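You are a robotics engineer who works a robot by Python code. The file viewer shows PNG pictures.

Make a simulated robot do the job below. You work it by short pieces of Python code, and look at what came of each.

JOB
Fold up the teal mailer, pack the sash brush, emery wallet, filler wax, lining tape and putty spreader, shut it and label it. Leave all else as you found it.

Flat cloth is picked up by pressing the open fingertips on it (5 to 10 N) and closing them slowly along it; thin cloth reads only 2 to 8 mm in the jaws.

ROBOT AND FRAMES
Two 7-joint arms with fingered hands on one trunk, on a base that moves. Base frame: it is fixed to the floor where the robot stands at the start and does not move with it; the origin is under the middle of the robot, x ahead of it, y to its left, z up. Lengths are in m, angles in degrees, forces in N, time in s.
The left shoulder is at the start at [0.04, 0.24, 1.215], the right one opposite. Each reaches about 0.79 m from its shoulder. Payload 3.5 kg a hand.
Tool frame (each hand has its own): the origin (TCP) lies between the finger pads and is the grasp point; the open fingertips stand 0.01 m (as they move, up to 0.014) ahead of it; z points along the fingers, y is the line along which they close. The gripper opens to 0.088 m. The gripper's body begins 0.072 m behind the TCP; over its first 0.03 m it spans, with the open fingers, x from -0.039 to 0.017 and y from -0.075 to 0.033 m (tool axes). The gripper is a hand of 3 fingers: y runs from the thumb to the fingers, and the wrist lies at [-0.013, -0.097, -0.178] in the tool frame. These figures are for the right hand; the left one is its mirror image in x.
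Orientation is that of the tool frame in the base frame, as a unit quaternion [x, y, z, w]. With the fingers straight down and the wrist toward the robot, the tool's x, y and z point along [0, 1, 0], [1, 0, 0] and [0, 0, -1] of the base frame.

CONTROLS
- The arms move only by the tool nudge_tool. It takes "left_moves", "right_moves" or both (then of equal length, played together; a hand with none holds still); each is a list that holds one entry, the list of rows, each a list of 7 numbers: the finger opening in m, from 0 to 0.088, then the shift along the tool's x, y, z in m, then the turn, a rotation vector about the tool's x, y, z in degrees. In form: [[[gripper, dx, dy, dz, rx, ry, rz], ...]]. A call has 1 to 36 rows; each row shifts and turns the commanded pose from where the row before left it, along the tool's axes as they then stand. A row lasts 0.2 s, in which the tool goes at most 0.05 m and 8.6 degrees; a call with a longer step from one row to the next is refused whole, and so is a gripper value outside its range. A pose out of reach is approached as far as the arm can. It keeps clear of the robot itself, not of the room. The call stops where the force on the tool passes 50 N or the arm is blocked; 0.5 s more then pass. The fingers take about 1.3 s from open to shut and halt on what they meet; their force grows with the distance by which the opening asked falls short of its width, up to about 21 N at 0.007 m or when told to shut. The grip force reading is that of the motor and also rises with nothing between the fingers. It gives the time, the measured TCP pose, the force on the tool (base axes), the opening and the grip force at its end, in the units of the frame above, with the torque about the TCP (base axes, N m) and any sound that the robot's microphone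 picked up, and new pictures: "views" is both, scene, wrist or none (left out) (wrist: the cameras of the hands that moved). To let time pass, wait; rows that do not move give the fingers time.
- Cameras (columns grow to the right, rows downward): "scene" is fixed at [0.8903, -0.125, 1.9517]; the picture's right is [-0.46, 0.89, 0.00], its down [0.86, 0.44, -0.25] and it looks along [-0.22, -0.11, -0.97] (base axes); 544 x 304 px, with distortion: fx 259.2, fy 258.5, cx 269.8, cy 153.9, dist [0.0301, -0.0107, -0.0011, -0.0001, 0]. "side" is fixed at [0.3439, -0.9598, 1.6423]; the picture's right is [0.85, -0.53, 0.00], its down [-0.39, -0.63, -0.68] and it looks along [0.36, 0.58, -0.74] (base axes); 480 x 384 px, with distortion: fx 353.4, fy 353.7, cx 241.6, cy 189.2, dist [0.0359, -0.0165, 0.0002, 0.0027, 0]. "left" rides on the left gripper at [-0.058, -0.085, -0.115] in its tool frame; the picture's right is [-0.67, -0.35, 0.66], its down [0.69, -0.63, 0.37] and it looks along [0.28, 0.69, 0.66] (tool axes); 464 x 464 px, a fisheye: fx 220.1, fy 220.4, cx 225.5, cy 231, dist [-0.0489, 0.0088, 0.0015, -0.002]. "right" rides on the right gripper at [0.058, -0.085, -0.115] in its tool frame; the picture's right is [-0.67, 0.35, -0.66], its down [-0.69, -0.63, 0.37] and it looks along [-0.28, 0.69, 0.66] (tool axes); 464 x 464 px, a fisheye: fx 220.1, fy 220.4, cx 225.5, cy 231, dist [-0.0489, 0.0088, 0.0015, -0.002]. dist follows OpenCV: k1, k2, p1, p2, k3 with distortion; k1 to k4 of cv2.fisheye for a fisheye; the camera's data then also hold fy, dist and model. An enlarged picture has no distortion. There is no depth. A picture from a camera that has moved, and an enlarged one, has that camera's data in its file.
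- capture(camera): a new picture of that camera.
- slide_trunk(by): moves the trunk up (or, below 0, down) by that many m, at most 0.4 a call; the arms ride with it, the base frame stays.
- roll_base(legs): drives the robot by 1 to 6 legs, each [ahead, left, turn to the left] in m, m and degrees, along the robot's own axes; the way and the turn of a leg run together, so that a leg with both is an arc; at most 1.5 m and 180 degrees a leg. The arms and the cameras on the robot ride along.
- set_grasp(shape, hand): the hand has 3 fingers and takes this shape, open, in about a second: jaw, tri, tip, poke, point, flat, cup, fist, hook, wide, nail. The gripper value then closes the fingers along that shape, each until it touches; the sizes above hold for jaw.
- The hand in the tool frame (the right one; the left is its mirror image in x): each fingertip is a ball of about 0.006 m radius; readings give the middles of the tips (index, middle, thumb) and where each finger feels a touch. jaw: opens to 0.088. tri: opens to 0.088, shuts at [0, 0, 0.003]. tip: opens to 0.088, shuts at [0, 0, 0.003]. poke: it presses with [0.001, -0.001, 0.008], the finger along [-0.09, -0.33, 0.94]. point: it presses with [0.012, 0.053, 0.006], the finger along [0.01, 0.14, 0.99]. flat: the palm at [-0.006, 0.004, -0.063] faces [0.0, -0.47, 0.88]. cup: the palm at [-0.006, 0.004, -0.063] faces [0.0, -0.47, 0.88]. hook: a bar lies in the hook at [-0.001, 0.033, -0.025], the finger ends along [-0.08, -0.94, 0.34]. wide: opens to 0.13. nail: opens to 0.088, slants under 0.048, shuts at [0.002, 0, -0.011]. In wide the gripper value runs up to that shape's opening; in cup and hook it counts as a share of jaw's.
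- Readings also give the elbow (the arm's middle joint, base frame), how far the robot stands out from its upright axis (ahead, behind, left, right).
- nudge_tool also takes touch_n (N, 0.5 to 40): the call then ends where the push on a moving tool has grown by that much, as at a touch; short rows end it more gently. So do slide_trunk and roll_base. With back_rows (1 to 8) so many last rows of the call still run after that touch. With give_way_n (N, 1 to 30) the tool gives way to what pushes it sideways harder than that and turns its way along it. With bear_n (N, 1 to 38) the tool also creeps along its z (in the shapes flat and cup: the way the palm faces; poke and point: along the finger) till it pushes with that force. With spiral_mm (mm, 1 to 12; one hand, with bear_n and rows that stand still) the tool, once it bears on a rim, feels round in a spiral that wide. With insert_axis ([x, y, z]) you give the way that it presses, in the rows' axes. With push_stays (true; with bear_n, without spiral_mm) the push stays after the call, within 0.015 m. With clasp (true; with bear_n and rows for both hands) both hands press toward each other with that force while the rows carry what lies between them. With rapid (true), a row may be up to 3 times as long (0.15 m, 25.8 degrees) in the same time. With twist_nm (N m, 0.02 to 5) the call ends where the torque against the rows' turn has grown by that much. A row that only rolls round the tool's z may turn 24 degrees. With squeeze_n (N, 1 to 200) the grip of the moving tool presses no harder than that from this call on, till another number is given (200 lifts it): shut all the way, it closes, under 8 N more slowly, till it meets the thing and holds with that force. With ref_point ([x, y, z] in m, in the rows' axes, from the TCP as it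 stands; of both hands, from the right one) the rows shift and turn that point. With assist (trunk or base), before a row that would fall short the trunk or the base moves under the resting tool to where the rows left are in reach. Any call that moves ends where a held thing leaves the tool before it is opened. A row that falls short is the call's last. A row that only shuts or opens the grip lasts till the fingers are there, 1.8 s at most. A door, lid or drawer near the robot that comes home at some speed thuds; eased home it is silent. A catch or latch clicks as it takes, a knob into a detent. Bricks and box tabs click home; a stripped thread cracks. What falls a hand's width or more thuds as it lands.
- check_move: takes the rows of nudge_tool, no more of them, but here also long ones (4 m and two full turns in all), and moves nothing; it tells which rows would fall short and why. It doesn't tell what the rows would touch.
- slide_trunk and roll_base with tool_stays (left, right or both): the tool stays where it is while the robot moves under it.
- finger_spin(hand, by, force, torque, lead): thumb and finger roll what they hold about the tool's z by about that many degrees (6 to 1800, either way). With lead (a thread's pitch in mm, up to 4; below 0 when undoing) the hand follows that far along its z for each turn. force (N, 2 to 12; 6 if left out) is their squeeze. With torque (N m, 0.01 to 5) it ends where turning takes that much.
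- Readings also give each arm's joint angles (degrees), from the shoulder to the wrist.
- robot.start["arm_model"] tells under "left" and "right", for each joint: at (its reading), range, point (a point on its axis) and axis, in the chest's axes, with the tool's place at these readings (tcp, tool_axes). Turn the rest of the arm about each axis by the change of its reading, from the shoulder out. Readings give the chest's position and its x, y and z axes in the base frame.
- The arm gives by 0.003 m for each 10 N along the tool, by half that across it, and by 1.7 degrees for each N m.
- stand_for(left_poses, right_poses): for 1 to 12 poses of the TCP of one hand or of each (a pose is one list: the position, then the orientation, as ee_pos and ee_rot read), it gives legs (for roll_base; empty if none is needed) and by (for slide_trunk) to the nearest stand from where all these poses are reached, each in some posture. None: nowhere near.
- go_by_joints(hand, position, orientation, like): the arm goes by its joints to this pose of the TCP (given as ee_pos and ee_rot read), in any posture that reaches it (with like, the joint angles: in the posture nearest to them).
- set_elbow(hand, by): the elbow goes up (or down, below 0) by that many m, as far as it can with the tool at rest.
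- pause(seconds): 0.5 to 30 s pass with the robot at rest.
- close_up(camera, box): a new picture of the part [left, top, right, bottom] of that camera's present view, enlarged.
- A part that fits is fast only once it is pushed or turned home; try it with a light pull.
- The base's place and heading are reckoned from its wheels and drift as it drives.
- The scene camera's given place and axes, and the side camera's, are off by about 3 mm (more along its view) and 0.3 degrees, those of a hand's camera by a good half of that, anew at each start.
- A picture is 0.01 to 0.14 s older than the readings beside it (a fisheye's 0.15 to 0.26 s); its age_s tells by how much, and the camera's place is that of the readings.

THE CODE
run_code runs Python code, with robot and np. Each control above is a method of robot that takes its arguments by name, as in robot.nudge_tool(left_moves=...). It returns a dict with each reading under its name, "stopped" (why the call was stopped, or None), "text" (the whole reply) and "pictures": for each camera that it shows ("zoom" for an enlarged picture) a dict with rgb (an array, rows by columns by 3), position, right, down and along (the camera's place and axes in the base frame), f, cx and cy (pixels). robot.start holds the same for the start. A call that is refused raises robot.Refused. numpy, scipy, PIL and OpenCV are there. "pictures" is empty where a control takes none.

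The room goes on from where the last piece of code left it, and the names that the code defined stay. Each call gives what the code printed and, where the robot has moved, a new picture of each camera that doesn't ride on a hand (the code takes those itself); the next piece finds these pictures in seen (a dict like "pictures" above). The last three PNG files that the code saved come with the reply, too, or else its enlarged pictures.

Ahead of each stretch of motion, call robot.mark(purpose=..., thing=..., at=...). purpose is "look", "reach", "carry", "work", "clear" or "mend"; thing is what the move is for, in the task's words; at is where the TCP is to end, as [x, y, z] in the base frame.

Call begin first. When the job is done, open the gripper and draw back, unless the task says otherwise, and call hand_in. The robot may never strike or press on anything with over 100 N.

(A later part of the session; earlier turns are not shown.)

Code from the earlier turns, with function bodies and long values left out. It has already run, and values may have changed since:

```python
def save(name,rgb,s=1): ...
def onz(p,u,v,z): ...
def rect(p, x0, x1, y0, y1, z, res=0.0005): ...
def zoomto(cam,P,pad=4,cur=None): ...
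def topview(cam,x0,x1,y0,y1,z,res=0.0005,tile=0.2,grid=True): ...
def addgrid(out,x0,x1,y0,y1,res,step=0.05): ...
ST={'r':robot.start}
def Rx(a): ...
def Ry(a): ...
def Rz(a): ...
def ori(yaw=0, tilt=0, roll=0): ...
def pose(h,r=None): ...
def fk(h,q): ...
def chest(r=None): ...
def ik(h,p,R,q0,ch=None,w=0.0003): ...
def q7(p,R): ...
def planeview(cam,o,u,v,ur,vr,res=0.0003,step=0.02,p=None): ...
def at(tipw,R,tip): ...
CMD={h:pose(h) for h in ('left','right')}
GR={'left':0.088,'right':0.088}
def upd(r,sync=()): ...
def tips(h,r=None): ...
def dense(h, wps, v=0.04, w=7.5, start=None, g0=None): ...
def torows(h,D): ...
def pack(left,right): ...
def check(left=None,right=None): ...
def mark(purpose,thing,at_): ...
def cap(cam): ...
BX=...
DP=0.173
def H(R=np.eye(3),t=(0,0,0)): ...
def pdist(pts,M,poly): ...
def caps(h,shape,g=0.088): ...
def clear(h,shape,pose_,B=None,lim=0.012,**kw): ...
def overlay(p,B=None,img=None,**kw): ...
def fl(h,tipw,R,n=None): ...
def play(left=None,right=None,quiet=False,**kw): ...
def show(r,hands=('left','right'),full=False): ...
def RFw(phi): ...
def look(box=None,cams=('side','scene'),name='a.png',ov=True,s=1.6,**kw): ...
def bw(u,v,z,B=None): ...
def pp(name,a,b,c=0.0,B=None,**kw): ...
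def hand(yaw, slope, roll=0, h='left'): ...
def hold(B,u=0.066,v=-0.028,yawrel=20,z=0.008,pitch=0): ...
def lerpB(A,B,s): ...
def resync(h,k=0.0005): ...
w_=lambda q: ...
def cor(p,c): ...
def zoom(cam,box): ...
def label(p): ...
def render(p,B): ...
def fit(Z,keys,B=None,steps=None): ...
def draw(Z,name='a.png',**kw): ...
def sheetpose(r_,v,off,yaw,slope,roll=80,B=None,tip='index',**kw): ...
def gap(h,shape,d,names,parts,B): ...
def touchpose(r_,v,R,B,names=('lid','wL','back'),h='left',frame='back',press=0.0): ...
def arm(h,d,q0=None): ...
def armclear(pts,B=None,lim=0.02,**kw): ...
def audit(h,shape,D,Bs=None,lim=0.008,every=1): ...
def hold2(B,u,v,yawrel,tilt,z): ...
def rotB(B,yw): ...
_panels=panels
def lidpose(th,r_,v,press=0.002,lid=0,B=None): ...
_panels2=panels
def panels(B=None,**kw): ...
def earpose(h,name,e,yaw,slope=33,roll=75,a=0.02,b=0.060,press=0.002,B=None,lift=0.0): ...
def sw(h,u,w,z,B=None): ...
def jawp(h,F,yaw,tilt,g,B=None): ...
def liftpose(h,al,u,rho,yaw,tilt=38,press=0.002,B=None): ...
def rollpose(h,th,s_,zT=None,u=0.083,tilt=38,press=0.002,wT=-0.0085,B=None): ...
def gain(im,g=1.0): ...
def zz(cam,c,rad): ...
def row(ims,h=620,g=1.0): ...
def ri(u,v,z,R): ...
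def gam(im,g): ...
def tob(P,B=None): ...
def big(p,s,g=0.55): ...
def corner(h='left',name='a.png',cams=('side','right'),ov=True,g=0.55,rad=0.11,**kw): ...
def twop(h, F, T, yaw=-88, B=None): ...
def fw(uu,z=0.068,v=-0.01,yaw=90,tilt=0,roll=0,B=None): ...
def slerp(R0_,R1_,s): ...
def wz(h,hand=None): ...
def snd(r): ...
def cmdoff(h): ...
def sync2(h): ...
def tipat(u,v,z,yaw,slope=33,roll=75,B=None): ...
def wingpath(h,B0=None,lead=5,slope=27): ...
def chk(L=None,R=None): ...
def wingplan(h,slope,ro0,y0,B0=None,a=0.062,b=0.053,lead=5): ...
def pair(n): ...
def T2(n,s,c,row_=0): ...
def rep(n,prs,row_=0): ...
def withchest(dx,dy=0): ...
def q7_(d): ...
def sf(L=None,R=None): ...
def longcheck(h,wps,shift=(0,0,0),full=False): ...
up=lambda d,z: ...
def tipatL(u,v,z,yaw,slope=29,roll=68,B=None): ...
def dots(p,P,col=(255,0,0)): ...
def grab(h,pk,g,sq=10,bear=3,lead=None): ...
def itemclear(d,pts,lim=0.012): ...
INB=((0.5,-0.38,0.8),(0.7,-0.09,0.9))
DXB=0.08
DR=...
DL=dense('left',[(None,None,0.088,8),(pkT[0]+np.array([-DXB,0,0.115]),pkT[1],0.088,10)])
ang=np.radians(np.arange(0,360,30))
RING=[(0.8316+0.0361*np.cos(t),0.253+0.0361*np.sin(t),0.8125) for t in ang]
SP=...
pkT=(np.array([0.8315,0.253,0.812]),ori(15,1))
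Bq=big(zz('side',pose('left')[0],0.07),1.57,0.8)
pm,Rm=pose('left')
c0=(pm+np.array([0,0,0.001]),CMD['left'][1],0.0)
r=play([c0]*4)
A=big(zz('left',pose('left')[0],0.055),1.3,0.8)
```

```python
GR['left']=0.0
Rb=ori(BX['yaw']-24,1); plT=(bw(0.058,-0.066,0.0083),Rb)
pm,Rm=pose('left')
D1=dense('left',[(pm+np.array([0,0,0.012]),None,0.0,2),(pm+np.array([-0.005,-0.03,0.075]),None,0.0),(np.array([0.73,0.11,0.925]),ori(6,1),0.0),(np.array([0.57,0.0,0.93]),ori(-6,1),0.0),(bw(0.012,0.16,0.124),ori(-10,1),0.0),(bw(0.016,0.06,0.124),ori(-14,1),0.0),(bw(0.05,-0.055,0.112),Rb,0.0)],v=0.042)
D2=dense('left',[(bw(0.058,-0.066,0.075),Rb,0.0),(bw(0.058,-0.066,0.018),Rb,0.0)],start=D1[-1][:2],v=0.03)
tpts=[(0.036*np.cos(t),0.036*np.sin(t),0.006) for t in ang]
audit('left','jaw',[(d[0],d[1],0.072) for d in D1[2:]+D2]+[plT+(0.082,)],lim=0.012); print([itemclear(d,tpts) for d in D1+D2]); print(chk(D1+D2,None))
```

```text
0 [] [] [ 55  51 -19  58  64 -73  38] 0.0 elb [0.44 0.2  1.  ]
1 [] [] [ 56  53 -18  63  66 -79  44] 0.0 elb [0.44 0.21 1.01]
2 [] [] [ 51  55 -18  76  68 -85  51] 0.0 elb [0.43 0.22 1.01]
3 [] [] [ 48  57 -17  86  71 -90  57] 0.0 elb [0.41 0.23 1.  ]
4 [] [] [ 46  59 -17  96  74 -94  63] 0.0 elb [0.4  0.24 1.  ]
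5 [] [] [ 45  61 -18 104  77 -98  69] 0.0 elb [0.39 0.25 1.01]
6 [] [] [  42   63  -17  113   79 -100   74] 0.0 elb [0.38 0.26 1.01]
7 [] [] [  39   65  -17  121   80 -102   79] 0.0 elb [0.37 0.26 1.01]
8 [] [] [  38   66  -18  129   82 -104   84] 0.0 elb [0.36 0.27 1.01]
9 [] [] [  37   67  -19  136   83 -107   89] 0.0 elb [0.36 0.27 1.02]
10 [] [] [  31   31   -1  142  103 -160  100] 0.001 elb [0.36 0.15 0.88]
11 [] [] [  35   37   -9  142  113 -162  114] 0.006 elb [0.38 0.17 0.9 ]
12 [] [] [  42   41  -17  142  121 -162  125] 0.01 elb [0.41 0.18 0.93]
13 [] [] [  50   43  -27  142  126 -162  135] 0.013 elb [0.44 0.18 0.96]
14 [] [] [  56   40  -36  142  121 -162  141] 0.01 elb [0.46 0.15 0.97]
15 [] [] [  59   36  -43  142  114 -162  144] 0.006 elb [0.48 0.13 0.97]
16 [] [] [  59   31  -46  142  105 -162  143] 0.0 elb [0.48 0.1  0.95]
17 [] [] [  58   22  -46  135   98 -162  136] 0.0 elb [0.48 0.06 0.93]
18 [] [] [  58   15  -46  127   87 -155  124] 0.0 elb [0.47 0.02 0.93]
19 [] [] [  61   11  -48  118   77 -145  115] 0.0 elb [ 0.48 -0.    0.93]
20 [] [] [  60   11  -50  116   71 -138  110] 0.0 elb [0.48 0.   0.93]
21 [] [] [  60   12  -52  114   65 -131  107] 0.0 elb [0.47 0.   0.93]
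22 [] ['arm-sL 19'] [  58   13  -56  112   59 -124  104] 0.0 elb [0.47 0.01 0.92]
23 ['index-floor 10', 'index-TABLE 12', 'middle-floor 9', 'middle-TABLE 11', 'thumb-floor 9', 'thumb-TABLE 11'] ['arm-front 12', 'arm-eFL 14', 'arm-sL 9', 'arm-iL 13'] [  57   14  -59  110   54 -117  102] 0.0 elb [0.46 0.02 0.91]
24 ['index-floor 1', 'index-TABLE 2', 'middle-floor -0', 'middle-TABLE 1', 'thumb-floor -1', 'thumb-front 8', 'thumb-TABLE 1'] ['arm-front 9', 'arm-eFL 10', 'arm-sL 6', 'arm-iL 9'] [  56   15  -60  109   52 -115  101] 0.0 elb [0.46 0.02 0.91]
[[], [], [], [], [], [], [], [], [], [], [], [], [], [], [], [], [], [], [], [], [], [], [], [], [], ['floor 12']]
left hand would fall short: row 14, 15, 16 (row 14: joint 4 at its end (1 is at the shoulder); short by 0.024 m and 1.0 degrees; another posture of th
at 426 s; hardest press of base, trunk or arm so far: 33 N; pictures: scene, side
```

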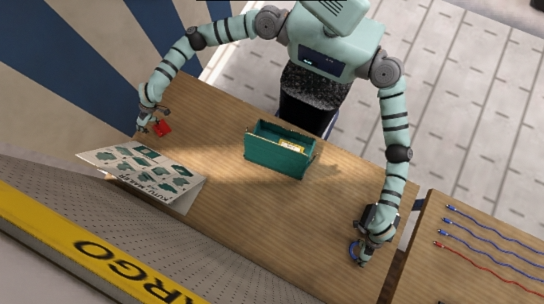

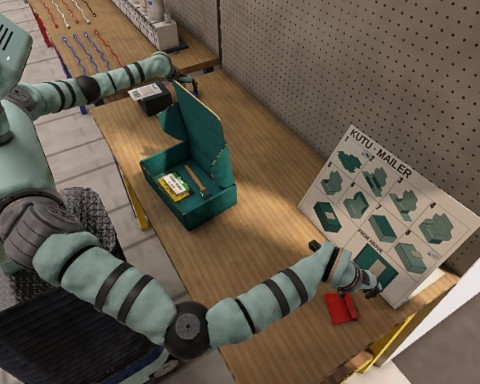

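```python
Rb=ori(BX['yaw']-30,1); plT=(bw(0.058,-0.066,0.0083),Rb)
D1=dense('left',[(pm+np.array([0,0,0.012]),None,0.0,2),(pm+np.array([-0.005,-0.03,0.075]),ori(10,1),0.0),(np.array([0.73,0.11,0.925]),ori(-12,1),0.0),(np.array([0.60,0.015,0.93]),ori(-42,1),0.0),(bw(0.032,0.165,0.122),ori(-52,1),0.0),(bw(0.034,0.06,0.122),ori(-46,1),0.0),(bw(0.052,-0.055,0.112),Rb,0.0)],v=0.042)
D2=dense('left',[(bw(0.058,-0.066,0.075),Rb,0.0),(bw(0.058,-0.066,0.018),Rb,0.0)],start=D1[-1][:2],v=0.03)
audit('left','jaw',[(d[0],d[1],0.072) for d in D1[2:]+D2]+[plT+(0.082,)],lim=0.012); print([itemclear(d,tpts) for d in D1+D2]); print(chk(D1+D2,None))
```

```text
0 [] [] [ 55  51 -18  57  65 -72  34] 0.0 elb [0.44 0.21 1.01]
1 [] [] [ 56  53 -18  62  69 -78  36] 0.0 elb [0.44 0.21 1.01]
2 [] [] [ 51  56 -17  74  73 -82  39] 0.0 elb [0.42 0.23 1.01]
3 [] [] [ 48  58 -16  84  78 -84  41] 0.0 elb [0.41 0.24 1.01]
4 [] [] [ 45  60 -16  93  81 -86  42] 0.0 elb [0.4  0.25 1.01]
5 [] [] [ 43  62 -15 100  85 -88  43] 0.0 elb [0.39 0.26 1.01]
6 [] [] [ 39  64 -14 108  89 -88  41] 0.0 elb [0.37 0.26 1.01]
7 [] [] [ 36  66 -12 115  93 -87  38] 0.0 elb [0.36 0.27 1.01]
8 [] [] [ 33  67 -11 121  96 -87  35] 0.0 elb [0.35 0.28 1.01]
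9 [] [] [ 31  67 -10 127 100 -87  33] 0.0 elb [0.34 0.28 1.01]
10 [] [] [ 32  67 -12 132  99 -88  36] 0.0 elb [0.34 0.28 1.01]
11 [] [] [ 35  65 -16 137  97 -89  40] 0.0 elb [0.35 0.27 1.  ]
12 [] [] [ 38  63 -20 142  96 -91  45] 0.0 elb [0.37 0.26 1.  ]
13 [] [] [ 45  57 -28 141  92 -96  56] 0.0 elb [0.4  0.23 0.99]
14 [] [] [  52   51  -35  140   88 -102   65] 0.0 elb [0.43 0.2  0.98]
15 [] [] [  57   44  -41  137   85 -106   73] 0.0 elb [0.46 0.17 0.98]
16 [] [] [  63   37  -48  133   81 -113   87] 0.0 elb [0.49 0.13 0.98]
17 [] [] [  68   29  -53  127   79 -119   99] 0.0 elb [0.5  0.08 0.99]
18 [] [] [  72   21  -56  119   77 -125  110] 0.0 elb [0.51 0.04 0.99]
19 [] [] [  70   21  -58  117   73 -121  107] 0.0 elb [0.51 0.03 0.98]
20 [] [] [  68   20  -60  115   68 -117  104] 0.0 elb [0.5  0.03 0.97]
21 [] [] [  66   20  -63  113   62 -112  102] 0.0 elb [0.5  0.04 0.96]
22 ['index-floor 10', 'index-TABLE 12', 'middle-floor 9', 'middle-TABLE 11', 'thumb-floor 9', 'thumb-TABLE 11'] [] [  64   20  -65  111   57 -107  100] 0.0 elb [0.49 0.04 0.95]
23 ['index-floor 1', 'index-TABLE 2', 'middle-floor -0', 'middle-TABLE 1', 'thumb-floor -1', 'thumb-front 10', 'thumb-TABLE 1'] [] [  63   20  -66  110   55 -105   99] 0.0 elb [0.49 0.04 0.94]
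[[], [], [], [], [], [], [], [], [], [], [], [], [], [], [], [], [], [], [], [], [], [], [], [], ['floor 12']]
every row is in reach
at 426 s; hardest press of base, trunk or arm so far: 33 N; pictures: scene, side
```

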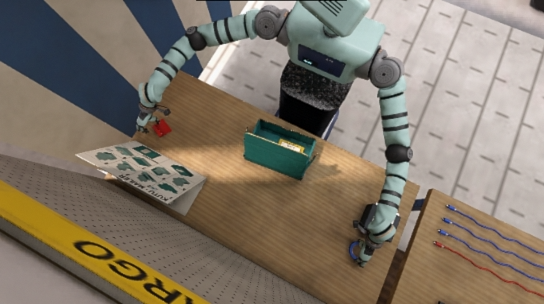

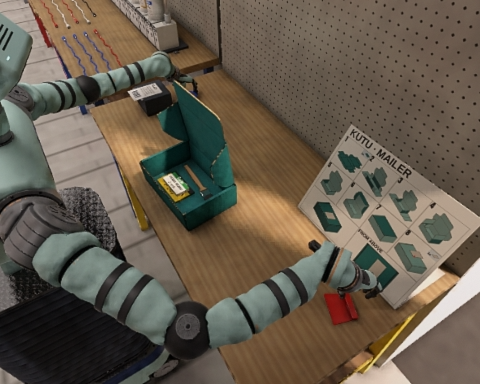

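```python
mark('carry','lining tape',plT[0])
r=play(D1); print(r['left_elbow'])
audit('left','jaw',[(d[0],d[1],0.072) for d in D2]+[plT+(0.082,)],lim=0.012)
Z=look(INB,name='a.png',cams=('side','left'),ov=True)
```

```text
t 430.6 stopped: None
  left [ 0.5752 -0.2877  0.9165] err [ 0.0025 -0.0026  0.    ] 0.3 F [0.5, -0.9, -0.4] T [0.02, 0.04, 0.01] gap 0.069 gf 10.1 q [  74   23  -57  119   79 -123  110]
  + left_touch : [[-0.0047, 0.0349, 0.001], [0.009, 0.0353, 0.0035], [-0.0001, -0.0349, 0.0034]]
  + hardest press of base, trunk or arm so far : 33 N
[0.5147, 0.0366, 1.0007]
0 [] [] [  71   22  -59  117   73 -120  108] 0.0 elb [0.51 0.04 0.99]
1 [] [] [  70   21  -61  115   69 -116  105] 0.0 elb [0.51 0.03 0.98]
2 [] [] [  67   21  -63  114   63 -112  103] 0.0 elb [0.5  0.04 0.96]
3 ['index-floor 10', 'index-TABLE 12', 'middle-floor 9', 'middle-TABLE 11', 'thumb-floor 9', 'thumb-TABLE 11'] [] [  65   21  -66  112   57 -107  101] 0.0 elb [0.49 0.04 0.95]
4 ['index-floor 1', 'index-TABLE 2', 'middle-floor -0', 'middle-TABLE 1', 'thumb-floor -1', 'thumb-front 10', 'thumb-TABLE 1'] [] [  64   21  -67  111   56 -105  100] 0.0 elb [0.49 0.04 0.95]
at 431 s; hardest press of base, trunk or arm so far: 33 N; pictures: scene, side, a.png
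```

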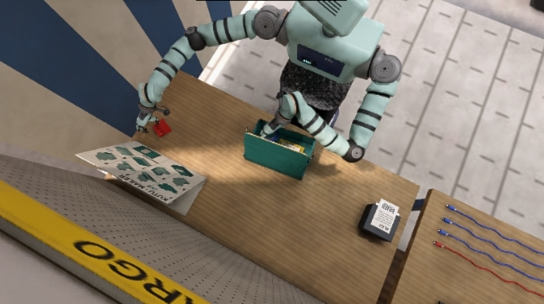

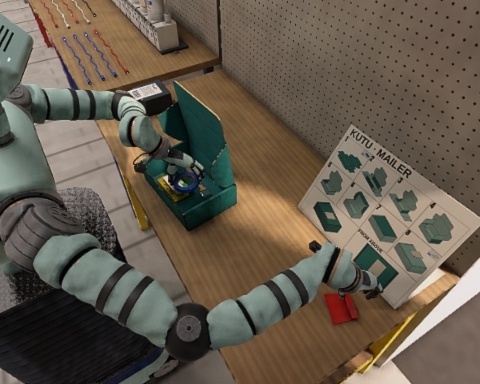

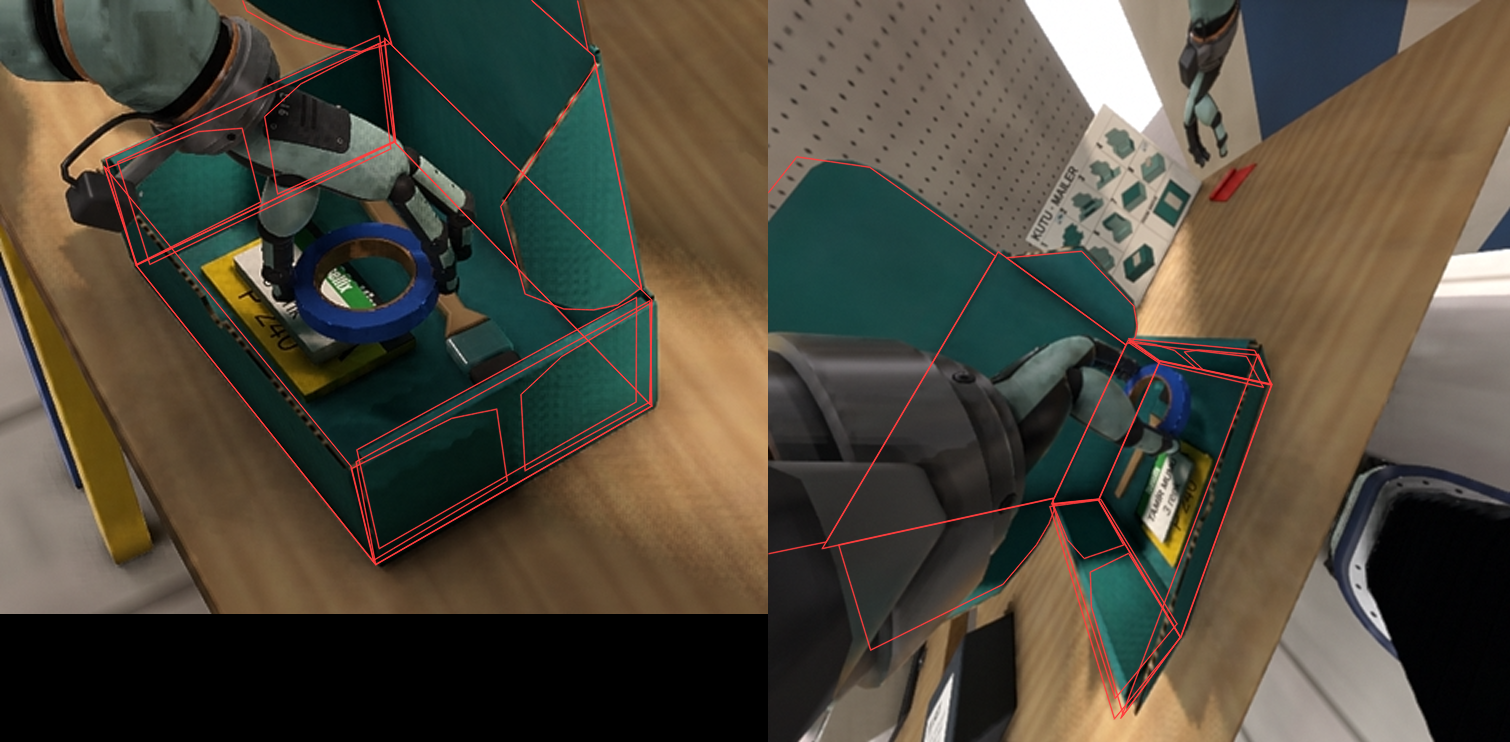

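```python
r=play(D2,quiet=True); print(r['stopped'],r['left_wrist_force'])
if not r['stopped']:
    r=play(dense('left',[(plT[0]-np.array([0,0,0.003]),Rb,0.0,3)]),touch_n=2); print(tob(pose('left')[0]))
Z=look(INB,name='a.png',cams=('side','left'),ov=False)
```

```text
None [0.3, 0.1, -0.9]
t 433.9 stopped: stopped in row 3 (left hand): the force on the tool changed by as much as was asked; the commanded pose now lies on the row's line, as far along as the tool got
  left [ 0.5796 -0.2962  0.8133] err [-0.0002 -0.0008  0.0035] 0.1 F [-0.5, 0.3, 0.0] T [0.04, 0.03, 0.01] gap 0.0691 gf 10.4 q [  63   21  -66  111   56 -106   99]
  + left_touch : [[-0.0045, 0.0348, 0.002], [0.009, 0.034, 0.003], [0.0009, -0.0345, 0.0035]]
  + hardest press of base, trunk or arm so far : 33 N
[ 0.0578 -0.0668  0.0088]
at 434 s; hardest press of base, trunk or arm so far: 33 N; pictures: scene, side, a.png
```

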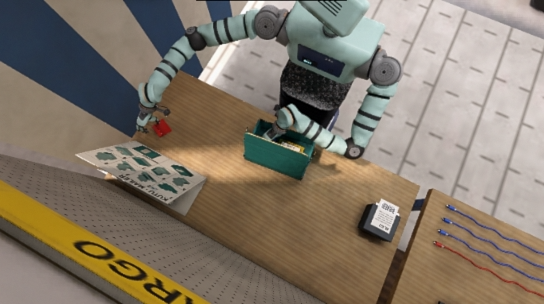

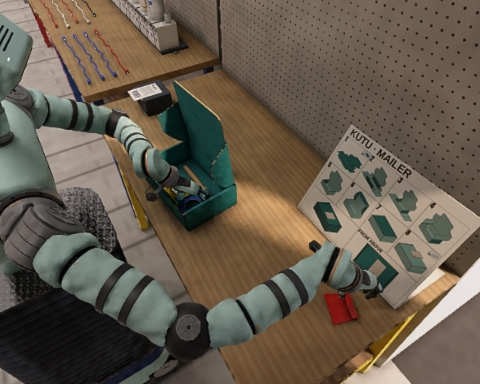

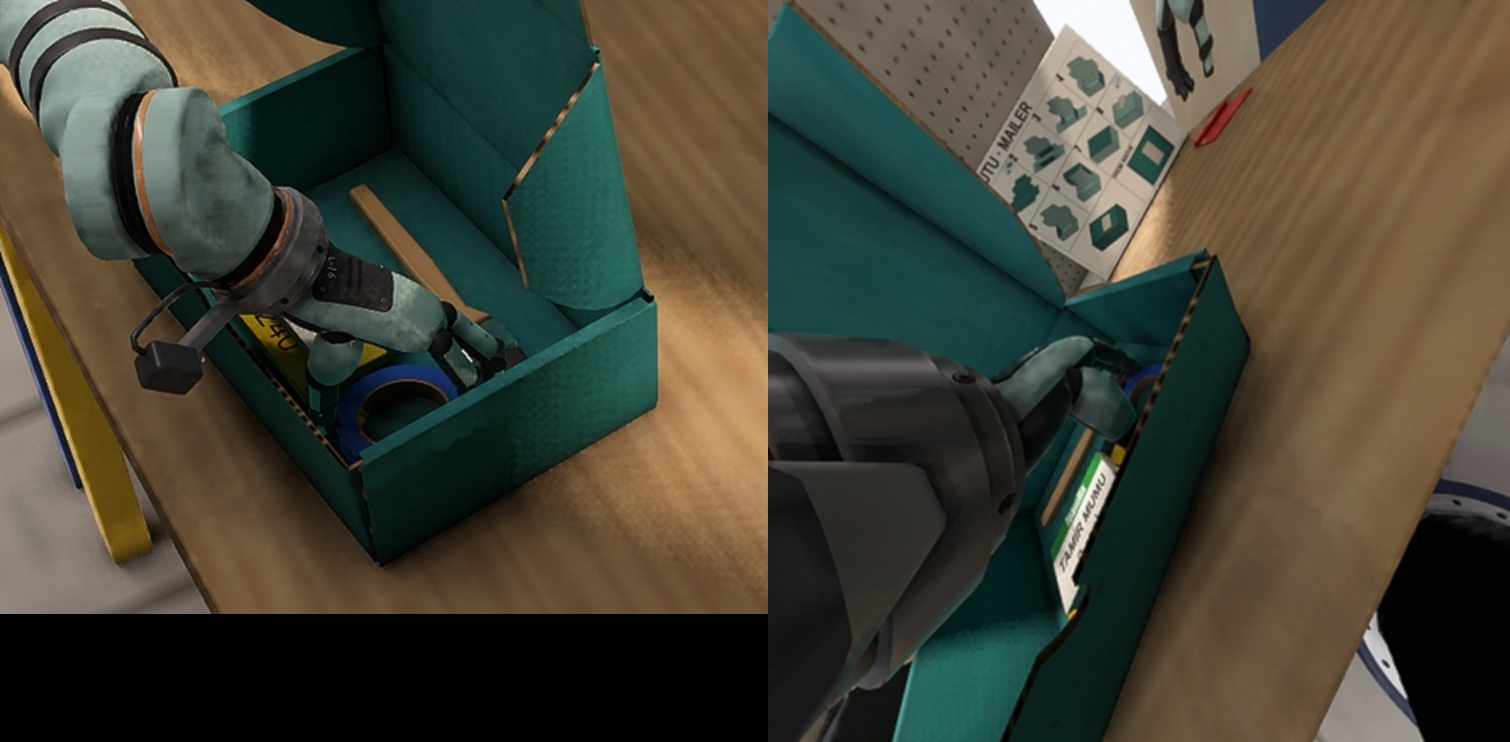

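```python
Bq=big(zz('right',(0.76,-0.77,0.81),0.055),1.4,0.8)
for nm,px,z in [('far top L',(1003,88),0.8095),('far top R',(1190,250),0.8095),('near top L',(948,135),0.8095),('near top R',(1118,283),0.8095),('near base',(935,150),0.804),('near base R',(1110,310),0.804),('blade L',(712,355),0.804),('blade R',(1085,617),0.804)]:
    P=onz(Bq,px[0]-650,px[1],z); print(nm,P.round(4),(Rz(22.8)@(P-np.array([0.771,-0.7765,0]))).round(4))
sync2('left'); p,R=CMD['left']
DL=dense('left',[(p,R,0.081,2),(p+np.array([0,0,0.02]),R,0.081,1),(bw(0.058,-0.064,0.075),R,0.07),(bw(0.05,-0.05,0.114),R,0.05),(bw(0.036,0.06,0.12),ori(-46,1),0.03),(bw(0.038,0.17,0.12),ori(-56,4),0.02),(np.array([0.62,0.04,0.92]),ori(-62,10),0.01)],v=0.045)
audit('left','jaw',DL[2:],lim=0.008,every=2); print(chk(DL,None))
```

```text
far top L [ 0.7879 -0.7523  0.8095] [0.0062 0.0288 0.8095]
far top R [ 0.7671 -0.8013  0.8095] [ 0.006  -0.0244  0.8095]
near top L [ 0.7753 -0.7442  0.8095] [-0.0085  0.0315  0.8095]
near top R [ 0.7567 -0.7852  0.8095] [-0.0098 -0.0135  0.8095]
near base [ 0.7738 -0.7443  0.804 ] [-0.0099  0.0307  0.804 ]
near base R [ 0.7526 -0.7874  0.804 ] [-0.0127 -0.0172  0.804 ]
blade L [ 0.7328 -0.7197  0.804 ] [-0.0572  0.0375  0.804 ]
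blade R [ 0.701  -0.7923  0.804 ] [-0.0584 -0.0417  0.804 ]
0 [] [] [  64   20  -64  112   59 -109  101] 0.0 elb [0.49 0.04 0.95]
2 [] [] [  69   21  -60  116   69 -117  105] 0.0 elb [0.51 0.03 0.97]
4 [] [] [  69   31  -53  128   79 -118  100] 0.0 elb [0.51 0.09 0.99]
6 [] [] [  57   45  -41  137   85 -105   73] 0.0 elb [0.46 0.17 0.98]
8 [] [] [ 41  56 -24 140  92 -94  48] 0.0 elb [0.39 0.24 0.98]
10 [] [] [ 27  59  -6 132 105 -88  20] 0.0 elb [0.33 0.26 0.97]
12 [] [] [ 26  57   1 113 117 -91  -4] 0.0 elb [0.33 0.26 0.96]
every row is in reach
at 434 s; hardest press of base, trunk or arm so far: 33 N; pictures: scene, side, 800_zoom.png
```

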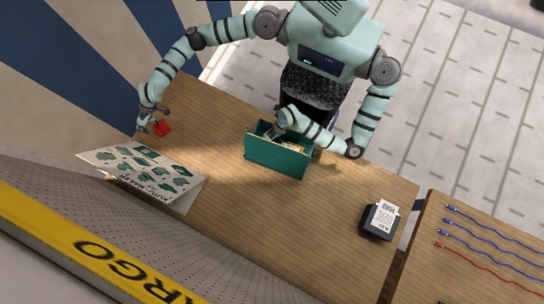

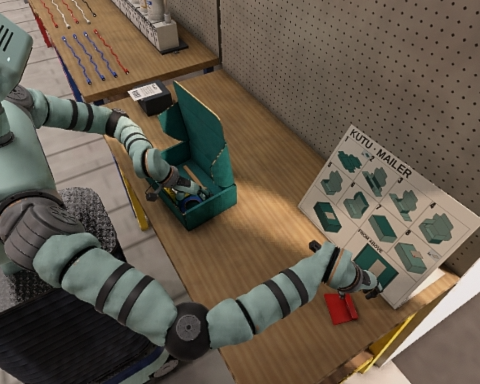

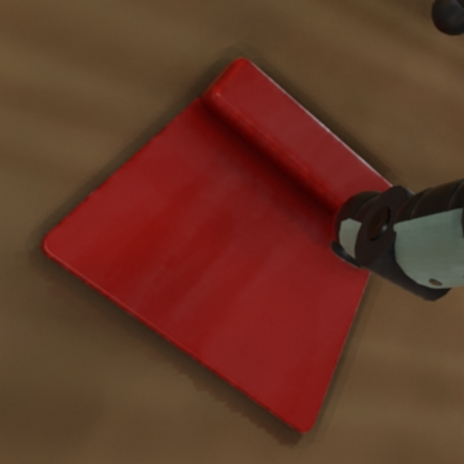

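```python
pkS=(np.array([0.771,-0.7765,0.8095])+Rz(-22.8)@np.array([0.0,-0.001,0]),ori(-22.8,0))
mark('clear','lining tape',DL[5][0]); r=play(DL[:6],quiet=True); print(r['stopped'])
DR=dense('right',[(pkS[0]+np.array([0,0,0.025]),pkS[1],0.036,5),(pkS[0]+np.array([0,0,0.008]),pkS[1],0.036,3)])
mark('reach','putty spreader',pkS[0]); r=play(DL[6:],DR,quiet=True); print(r['stopped'])
r=play(None,dense('right',[(pkS[0]-np.array([0,0,0.003]),pkS[1],0.036,4)]),touch_n=1.5); sync2('right'); print(CMD['right'][0],tips('right').round(4))
A=big(zz('right',pose('right')[0],0.04),1.3,0.8); Bq=big(zz('side',pose('right')[0],0.06),1.57,0.8); save('a.png',row([A['rgb'],Bq['rgb']],h=600))
```

```text
None
None
t 440.8 stopped: stopped in row 3 (right hand): the force on the tool changed by as much as was asked; the commanded pose now lies on the row's line, as far along as the tool got
  right [ 0.7712 -0.7779  0.8133] err [ 0.0006 -0.0005  0.0068] 0.1 F [0.5, -0.5, 0.3] T [0.0, 0.02, -0.01] gap 0.0361 gf 0.1 q [ 45  65 -28  60  72 -61  40]
  + hardest press of base, trunk or arm so far : 33 N
[ 0.7703 -0.7785  0.8135] [[ 0.7952 -0.7821  0.81  ]
 [ 0.7902 -0.7955  0.8102]
 [ 0.7483 -0.7686  0.8092]]
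at 441 s; hardest press of base, trunk or arm so far: 33 N; pictures: scene, side, a.png
```

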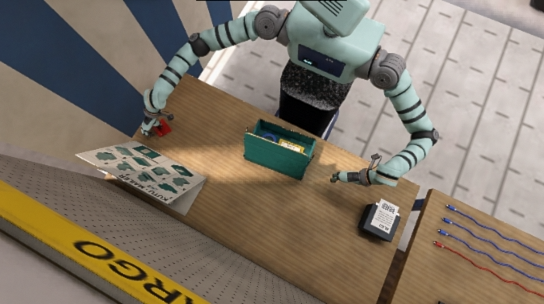

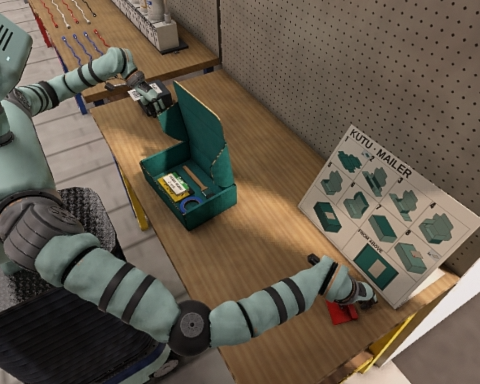

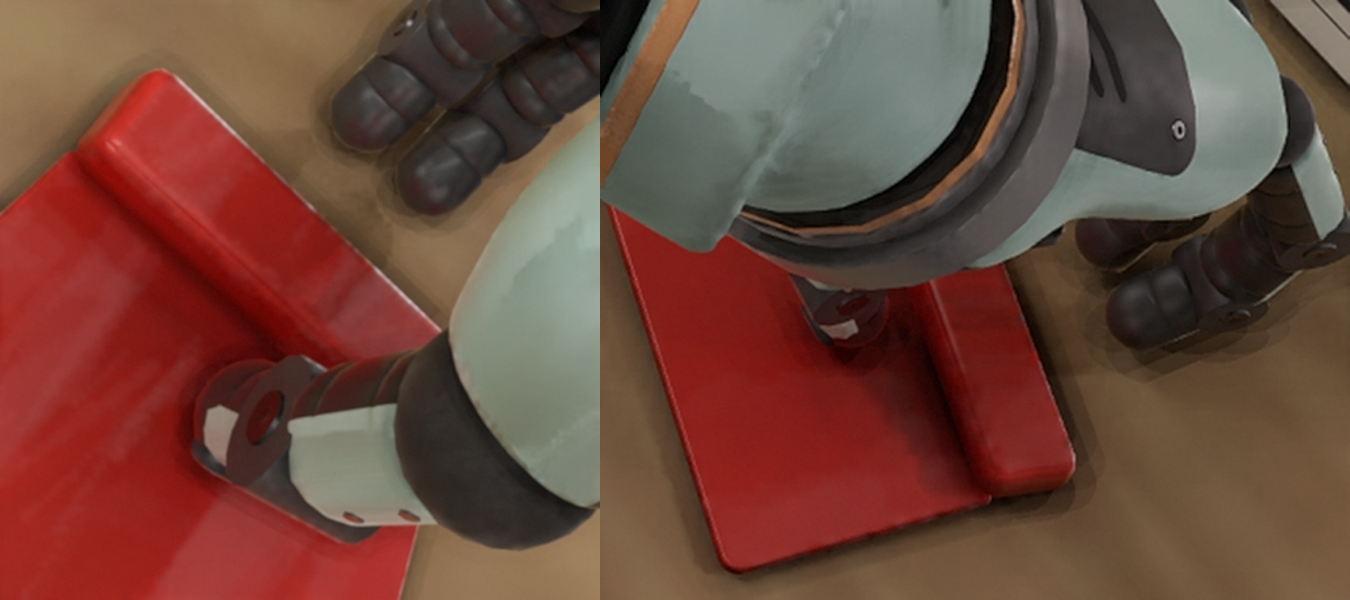

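```python
import inspect, time
print(ST['r']['text'])
c=(0.76,-0.775,0.81)
ims=[]
for cam in ('side','scene','right'):
    p=zz(cam,c,0.07); q=big(p,1.3); ims.append(q['rgb']); print(cam,q['rgb'].shape)
h=max(i.shape[0] for i in ims); ims=[np.pad(i,((0,h-i.shape[0]),(0,0),(0,0))) for i in ims]
save('a.png',np.hstack(ims)); print(tips('right').round(4))
```

```text
time: 440.8
left_ee_pos: [0.6231, 0.04, 0.9195]
left_ee_rot: [0.967, 0.241, 0.021, 0.085]
left_wrist_force: [0.5, -0.6, 0.1]
left_wrist_torque: [-0.05, -0.04, -0.01]
left_finger_gap: 0.0091
left_grasp_force: 0.1
left_shape: jaw
left_fingertips: [[-0.0047, 0.0109, 0.0038], [0.0098, 0.0114, 0.003], [-0.0001, -0.0106, 0.0027]]
left_joint angles: [26.7, 60.7, -1.3, 112.4, 117.7, -86.8, -5.5]
left_elbow: [0.3267, 0.2655, 0.9729]
right_ee_pos: [0.7712, -0.7779, 0.8133]
right_ee_rot: [0.833, 0.554, 0.0, -0.001]
right_wrist_force: [0.5, -0.5, 0.3]
right_wrist_torque: [0.0, 0.02, -0.01]
right_finger_gap: 0.0361
right_grasp_force: 0.1
right_shape: jaw
right_fingertips: [[0.0054, 0.0238, 0.0033], [-0.0089, 0.0243, 0.003], [-0.0003, -0.0247, 0.0041]]
right_joint angles: [45.3, 64.9, -27.5, 59.6, 72.5, -60.9, 40.5]
right_elbow: [0.3899, -0.7048, 1.0192]
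right joints allow a turn about the tool's z of: [70.0, -40.0]
trunk travel left (down, up): [-0.193, 0.261]
robot x, y, heading: [0.1521, -0.2233, 0.4]
stands out: [0.662, 0.263, 0.568, 0.593]
chest position: [0.1826, -0.2267, 1.1139]
chest axes: [[0.9831, 0.0067, -0.1831], [-0.0067, 1.0, 0.0003], [0.1831, 0.0009, 0.9831]]
hardest press of base, trunk or arm so far: 33 N
stopped in row 3 (right hand): the force on the tool changed by as much as was asked; the commanded pose now lies on the row's line, as far along as the tool got
side (499, 624, 3)
scene (399, 707, 3)
right (603, 603, 3)
[[ 0.7952 -0.7821  0.81  ]
 [ 0.7902 -0.7955  0.8102]
 [ 0.7483 -0.7686  0.8092]]
at 441 s; hardest press of base, trunk or arm so far: 33 N; pictures: a.png
```

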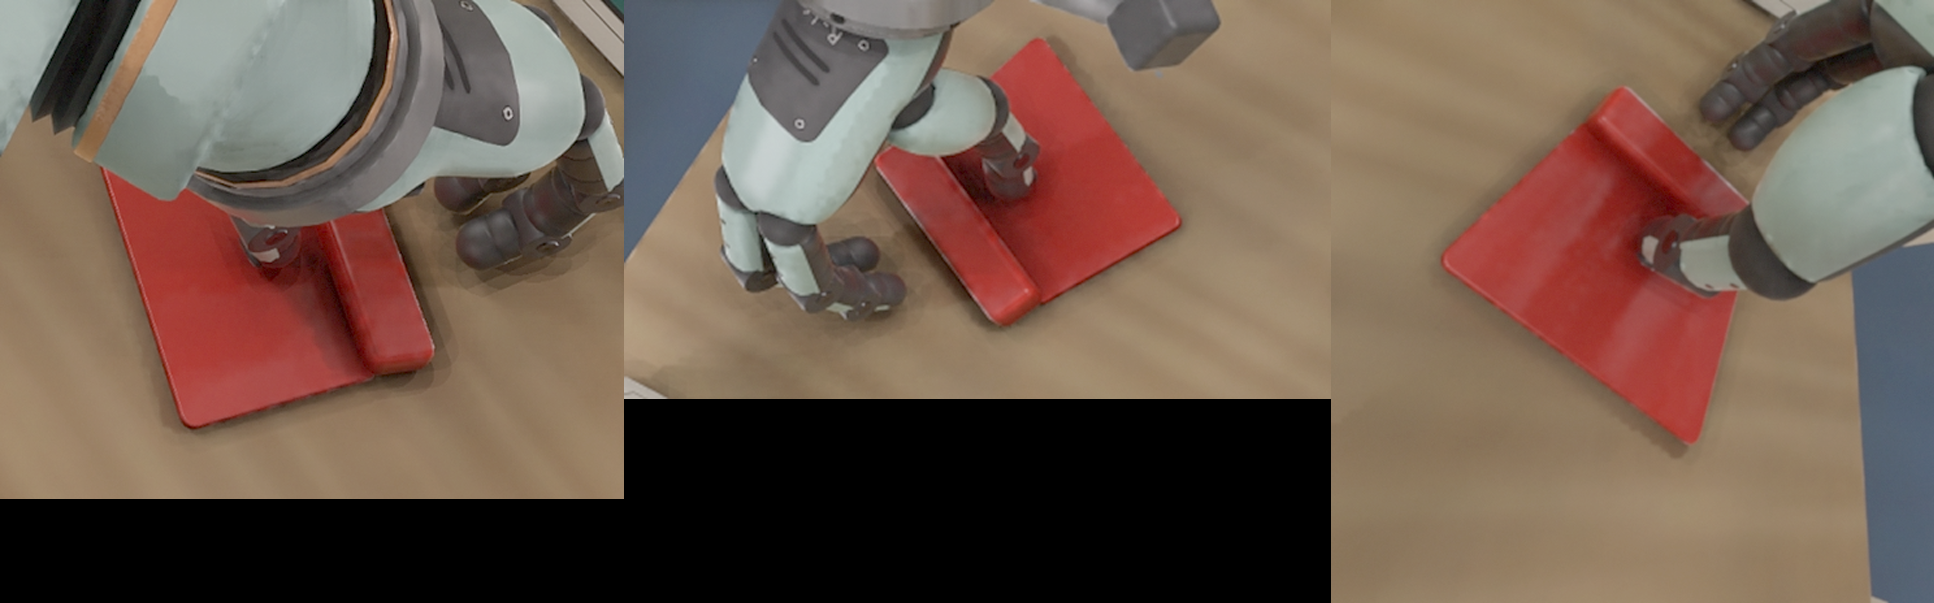

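```python
p0=CMD['right'][0].copy(); R1=ori(-22.8,-3)
mark('reach','putty spreader',p0-np.array([0,0,0.0015]))
D=[(p0,R1,0.036)]*4+[(p0,R1,0.0)]*2
r=play(right=D,bear_n=2,squeeze_n=10); sync2('right'); print(tips('right').round(4)); print(CMD['right'][0])
ims=[]
for cam in ('side','scene','right'):
    p=zz(cam,c,0.07); q=big(p,1.3); ims.append(q['rgb'])
h=max(i.shape[0] for i in ims); ims=[np.pad(i,((0,h-i.shape[0]),(0,0),(0,0))) for i in ims]
save('a.png',np.hstack(ims))
```

```text
t 443.2 stopped: None
  right [ 0.7717 -0.7767  0.8124] err [ 0.0014  0.0018 -0.0011] 0.1 F [-0.1, 0.1, 2.1] T [0.02, 0.04, 0.02] gap 0.0103 gf 9.9 q [ 48  64 -28  56  76 -64  38]
  + left_mean force : [0.09, 0.06, -0.04]
  + right_mean force : [0.01, -0.05, 2.39]
  + right_touch : [[0.0047, 0.0097, 0.0041], [-0.0095, 0.0091, 0.004], [0.0009, -0.0094, 0.0054]]
  + hardest press of base, trunk or arm so far : 33 N
[[ 0.7859 -0.7774  0.8084]
 [ 0.7804 -0.7911  0.8085]
 [ 0.7613 -0.7724  0.8099]]
[ 0.7708 -0.7781  0.8121]
at 443 s; hardest press of base, trunk or arm so far: 33 N; pictures: scene, side, a.png
```

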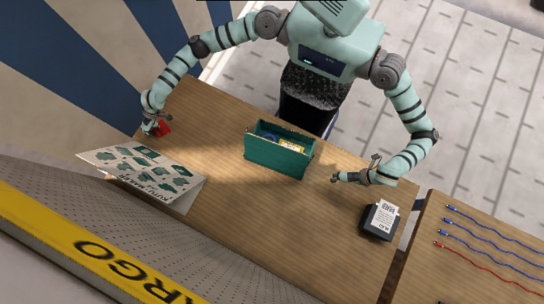

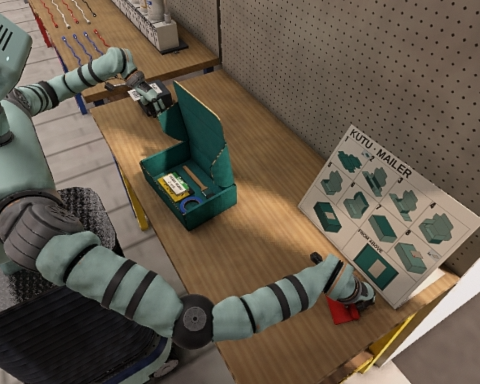

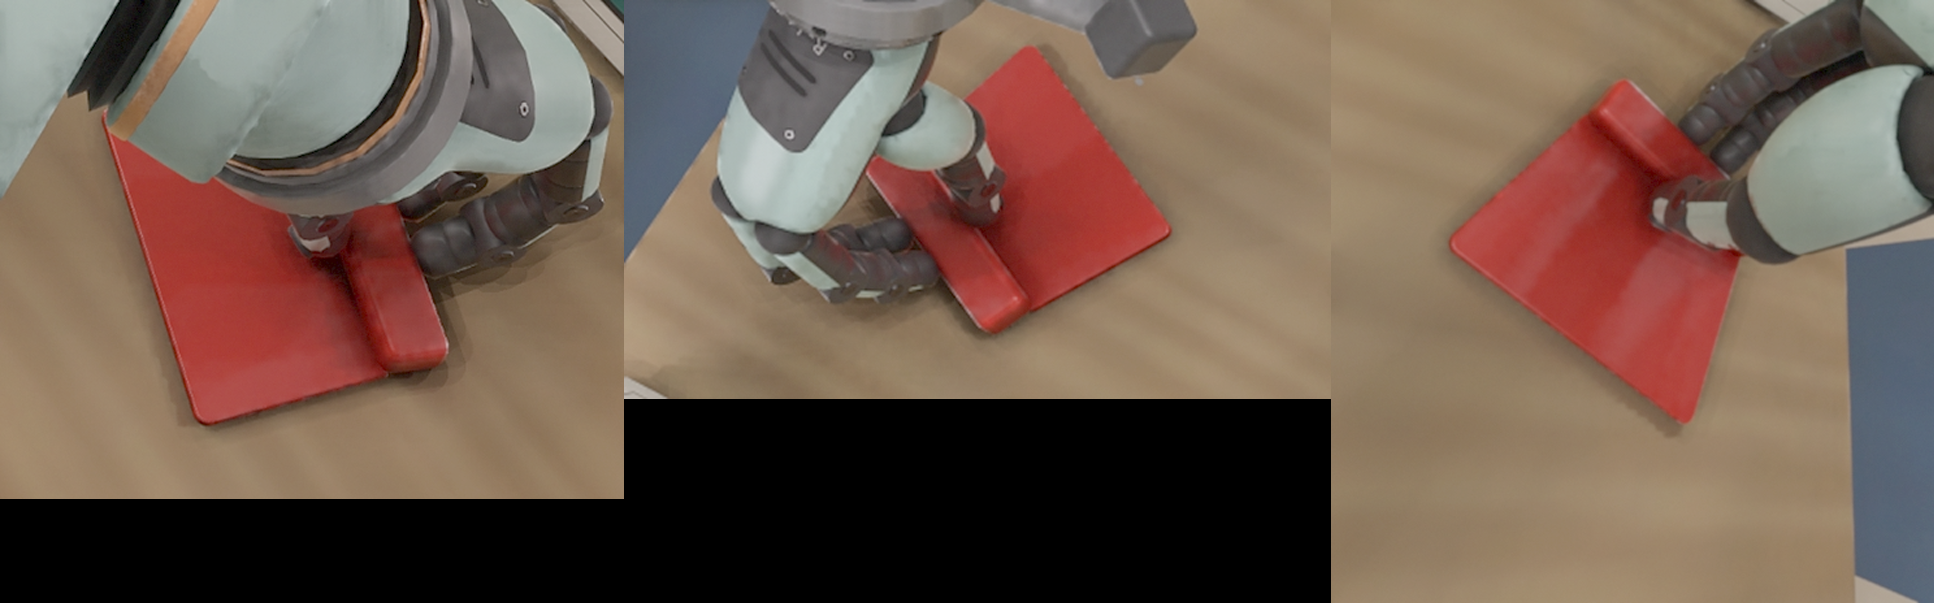

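```python
Z=look(INB,name='a.png',ov=False)
pS=CMD['right']
spts=[[x,y,0.009] for x in (-0.039,0.039) for y in (-0.058,0.009)]
def Rb(yaw,tilt=-3): return ori(yaw,tilt)
W=[(pS[0]+np.array([0,0,0.012]),pS[1],0.0,2)]
W2=[(np.array([0.73,-0.72,0.885]),ori(-12,-3),0.0),(bw(0.03,-0.28,0.125),ori(35,-3),0.0),(bw(0.04,-0.12,0.125),ori(35,-3),0.0),(bw(0.085,-0.062,0.105),ori(10,-3),0.0),(bw(0.105,-0.062,0.045),ori(5.6,-3),0.0),(bw(0.105,-0.062,0.02),ori(5.6,-3),0.0)]
D=dense('right',W+W2,v=0.04)
audit('right','jaw',[(d[0],d[1],0.012) for d in D],lim=0.012)
for i,d in enumerate(D): 
    x=itemclear(d,spts)
    if x: print(i,x)
print(chk(None,D))
```

```text
Traceback (most recent call last):
  File "code16", line 48, in clear
    p,R,g=pose_[0],pose_[1],(pose_[2] if len(pose_)>2 else 0.088); PP=panels(B,**kw); res=[]
                                                                      ~~~~~~^^^^^^^^
  File "code61", line 4, in panels
    B=dict(B or BX,**kw); P=_panels2(B); a=B.get('roll',0)
                            ~~~~~~~~^^^
  File "code55", line 4, in panels
    B=dict(B or BX,**kw); P=_panels(B); a=B.get('rock',0)
                            ~~~~~~~^^^
  File "code16", line 10, in panels
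    P['floor']=(F,[(0,-W2),(DP,-W2),(DP,W2),(0,W2)])
                      ^^^
TypeError: bad operand type for unary -: 'list'
at 443 s; hardest press of base, trunk or arm so far: 33 N; pictures: a.png
```

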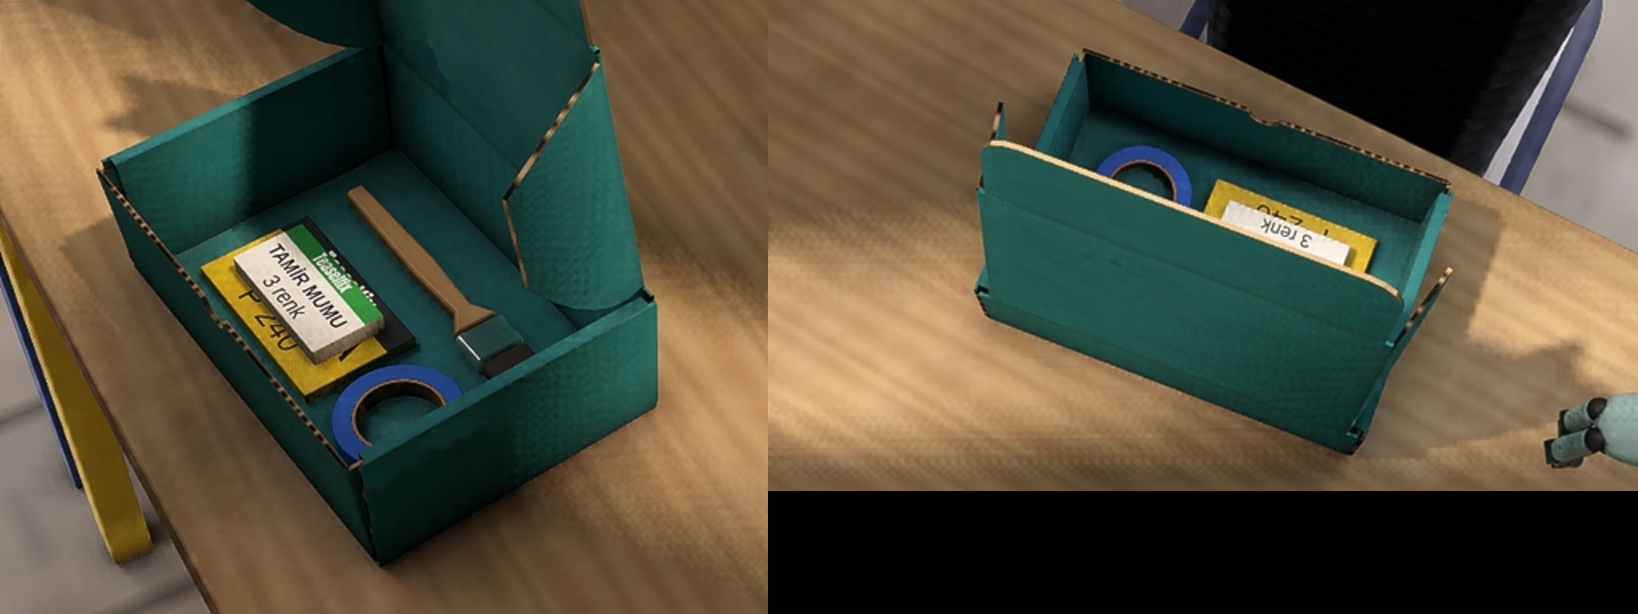

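```python
WP1,WP2=W,W2
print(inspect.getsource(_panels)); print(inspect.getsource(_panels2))
import types
for k,v in list(globals().items()):
    if isinstance(v,types.FunctionType) and v.__globals__ is globals():
        def names(co):
            s=set(co.co_names)
            for c_ in co.co_consts:
                if isinstance(c_,types.CodeType): s|=names(c_)
            return s
        n=names(v.__code__)&{'W','W2','D','c','p','q','h','R1','p0','r','x','Z','d','i','f','Rb','pS','ims'}
        if n: print(k,n)
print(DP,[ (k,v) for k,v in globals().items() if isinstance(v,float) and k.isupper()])
```

```text
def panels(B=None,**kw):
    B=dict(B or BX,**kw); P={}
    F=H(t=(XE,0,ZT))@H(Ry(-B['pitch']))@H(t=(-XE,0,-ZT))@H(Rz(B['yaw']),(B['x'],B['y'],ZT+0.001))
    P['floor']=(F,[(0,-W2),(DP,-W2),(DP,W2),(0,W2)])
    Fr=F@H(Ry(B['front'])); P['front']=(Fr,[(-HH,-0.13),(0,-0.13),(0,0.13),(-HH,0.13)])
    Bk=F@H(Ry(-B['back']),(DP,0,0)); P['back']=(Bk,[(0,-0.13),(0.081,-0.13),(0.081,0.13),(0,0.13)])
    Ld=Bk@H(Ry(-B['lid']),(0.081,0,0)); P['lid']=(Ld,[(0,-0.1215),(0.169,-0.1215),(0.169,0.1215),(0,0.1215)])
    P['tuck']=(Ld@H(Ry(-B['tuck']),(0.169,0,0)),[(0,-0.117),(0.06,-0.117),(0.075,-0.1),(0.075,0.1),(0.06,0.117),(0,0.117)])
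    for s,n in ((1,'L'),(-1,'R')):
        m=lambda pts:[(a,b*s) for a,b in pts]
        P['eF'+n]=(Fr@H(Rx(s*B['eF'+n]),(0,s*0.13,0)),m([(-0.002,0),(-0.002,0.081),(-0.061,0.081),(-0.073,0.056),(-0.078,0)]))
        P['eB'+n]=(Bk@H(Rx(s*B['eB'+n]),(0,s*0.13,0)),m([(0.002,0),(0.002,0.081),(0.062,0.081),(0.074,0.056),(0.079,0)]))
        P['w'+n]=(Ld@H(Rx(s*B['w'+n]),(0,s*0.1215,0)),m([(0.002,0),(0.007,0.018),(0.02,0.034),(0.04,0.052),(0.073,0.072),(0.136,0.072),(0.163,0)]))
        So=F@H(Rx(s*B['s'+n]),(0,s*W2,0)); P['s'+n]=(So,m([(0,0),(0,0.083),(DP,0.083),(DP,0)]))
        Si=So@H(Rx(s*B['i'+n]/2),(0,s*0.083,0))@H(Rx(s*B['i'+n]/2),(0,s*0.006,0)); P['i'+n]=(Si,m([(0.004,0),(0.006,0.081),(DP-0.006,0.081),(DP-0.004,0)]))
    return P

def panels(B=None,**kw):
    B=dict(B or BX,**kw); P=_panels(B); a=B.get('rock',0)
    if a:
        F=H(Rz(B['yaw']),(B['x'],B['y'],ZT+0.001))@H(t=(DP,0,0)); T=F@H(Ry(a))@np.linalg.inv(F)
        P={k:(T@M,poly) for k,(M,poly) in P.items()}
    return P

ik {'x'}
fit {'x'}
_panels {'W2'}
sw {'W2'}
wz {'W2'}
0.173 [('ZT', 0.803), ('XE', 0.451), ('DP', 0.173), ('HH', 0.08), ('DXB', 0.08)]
at 443 s; hardest press of base, trunk or arm so far: 33 N; pictures: none, as the robot has not moved
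```

```python
W2=0.1315
D=dense('right',WP1+WP2,v=0.04)
audit('right','jaw',[(d[0],d[1],0.012) for d in D],lim=0.012)
for i,d in enumerate(D): 
    x=itemclear(d,spts)
    if x: print(i,x)
print(chk(None,D))
```

```text
0 ['index-TABLE 6', 'index-SPREADER -6', 'middle-TABLE 5', 'middle-SPREADER -6', 'thumb-TABLE 8', 'thumb-SPREADER -6'] [] [ 48  64 -28  56  76 -65  38] 0.0 elb [ 0.4  -0.7   1.02]
1 ['index-SPREADER -4', 'middle-TABLE 11', 'middle-SPREADER -5', 'thumb-SPREADER -3'] [] [ 48  64 -28  56  76 -66  39] 0.0 elb [ 0.4  -0.7   1.03]
2 [] [] [ 45  69 -26  67  79 -69  42] 0.0 elb [ 0.38 -0.72  1.03]
3 [] [] [ 42  73 -25  75  82 -71  44] 0.0 elb [ 0.37 -0.73  1.05]
4 [] [] [ 40  77 -24  83  86 -72  45] 0.0 elb [ 0.36 -0.74  1.06]
5 [] [] [ 35  80 -22  92  88 -71  44] 0.0 elb [ 0.34 -0.75  1.07]
6 [] [] [ 31  84 -20 100  91 -69  42] 0.0 elb [ 0.32 -0.75  1.08]
7 [] [] [ 27  87 -18 107  93 -67  40] 0.0 elb [ 0.31 -0.76  1.09]
8 [] [] [ 24  89 -15 114  95 -65  38] 0.0 elb [ 0.3  -0.76  1.1 ]
9 [] [] [ 22  91 -13 120  97 -64  35] 0.0 elb [ 0.29 -0.76  1.11]
10 [] [] [ 21  93 -12 125  99 -63  33] 0.0 elb [ 0.29 -0.76  1.12]
11 [] [] [ 22  93 -11 131 101 -64  32] 0.0 elb [ 0.29 -0.76  1.12]
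12 [] [] [ 32  87 -18 134  97 -71  42] 0.0 elb [ 0.32 -0.75  1.1 ]
13 [] [] [ 40  81 -24 136  94 -78  51] 0.0 elb [ 0.35 -0.74  1.08]
14 [] [] [ 47  75 -30 137  92 -85  60] 0.0 elb [ 0.38 -0.73  1.06]
15 ['middle-wR 8'] [] [ 53  69 -36 138  91 -91  68] 0.0 elb [ 0.41 -0.71  1.05]
16 [] [] [ 59  63 -41 138  90 -96  75] 0.0 elb [ 0.44 -0.68  1.04]
17 [] [] [  62   59  -45  136   87 -102   86] 0.0 elb [ 0.45 -0.66  1.04]
18 [] [] [  66   54  -49  133   85 -107   96] 0.0 elb [ 0.47 -0.64  1.04]
19 [] [] [  69   50  -53  130   85 -112  106] 0.0 elb [ 0.49 -0.62  1.04]
20 [] [] [  72   46  -57  127   85 -117  116] 0.0 elb [ 0.5  -0.6   1.04]
21 [] [] [  69   44  -59  124   78 -114  114] 0.0 elb [ 0.5  -0.59  1.02]
22 [] [] [  66   42  -61  120   72 -111  113] 0.0 elb [ 0.49 -0.59  1.  ]
23 ['index-floor 11', 'middle-floor 10', 'middle-TABLE 11'] [] [  63   41  -62  118   67 -108  111] 0.0 elb [ 0.48 -0.59  0.99]
23 ['floor 11']
every row is in reach
at 443 s; hardest press of base, trunk or arm so far: 33 N; pictures: scene, side
```

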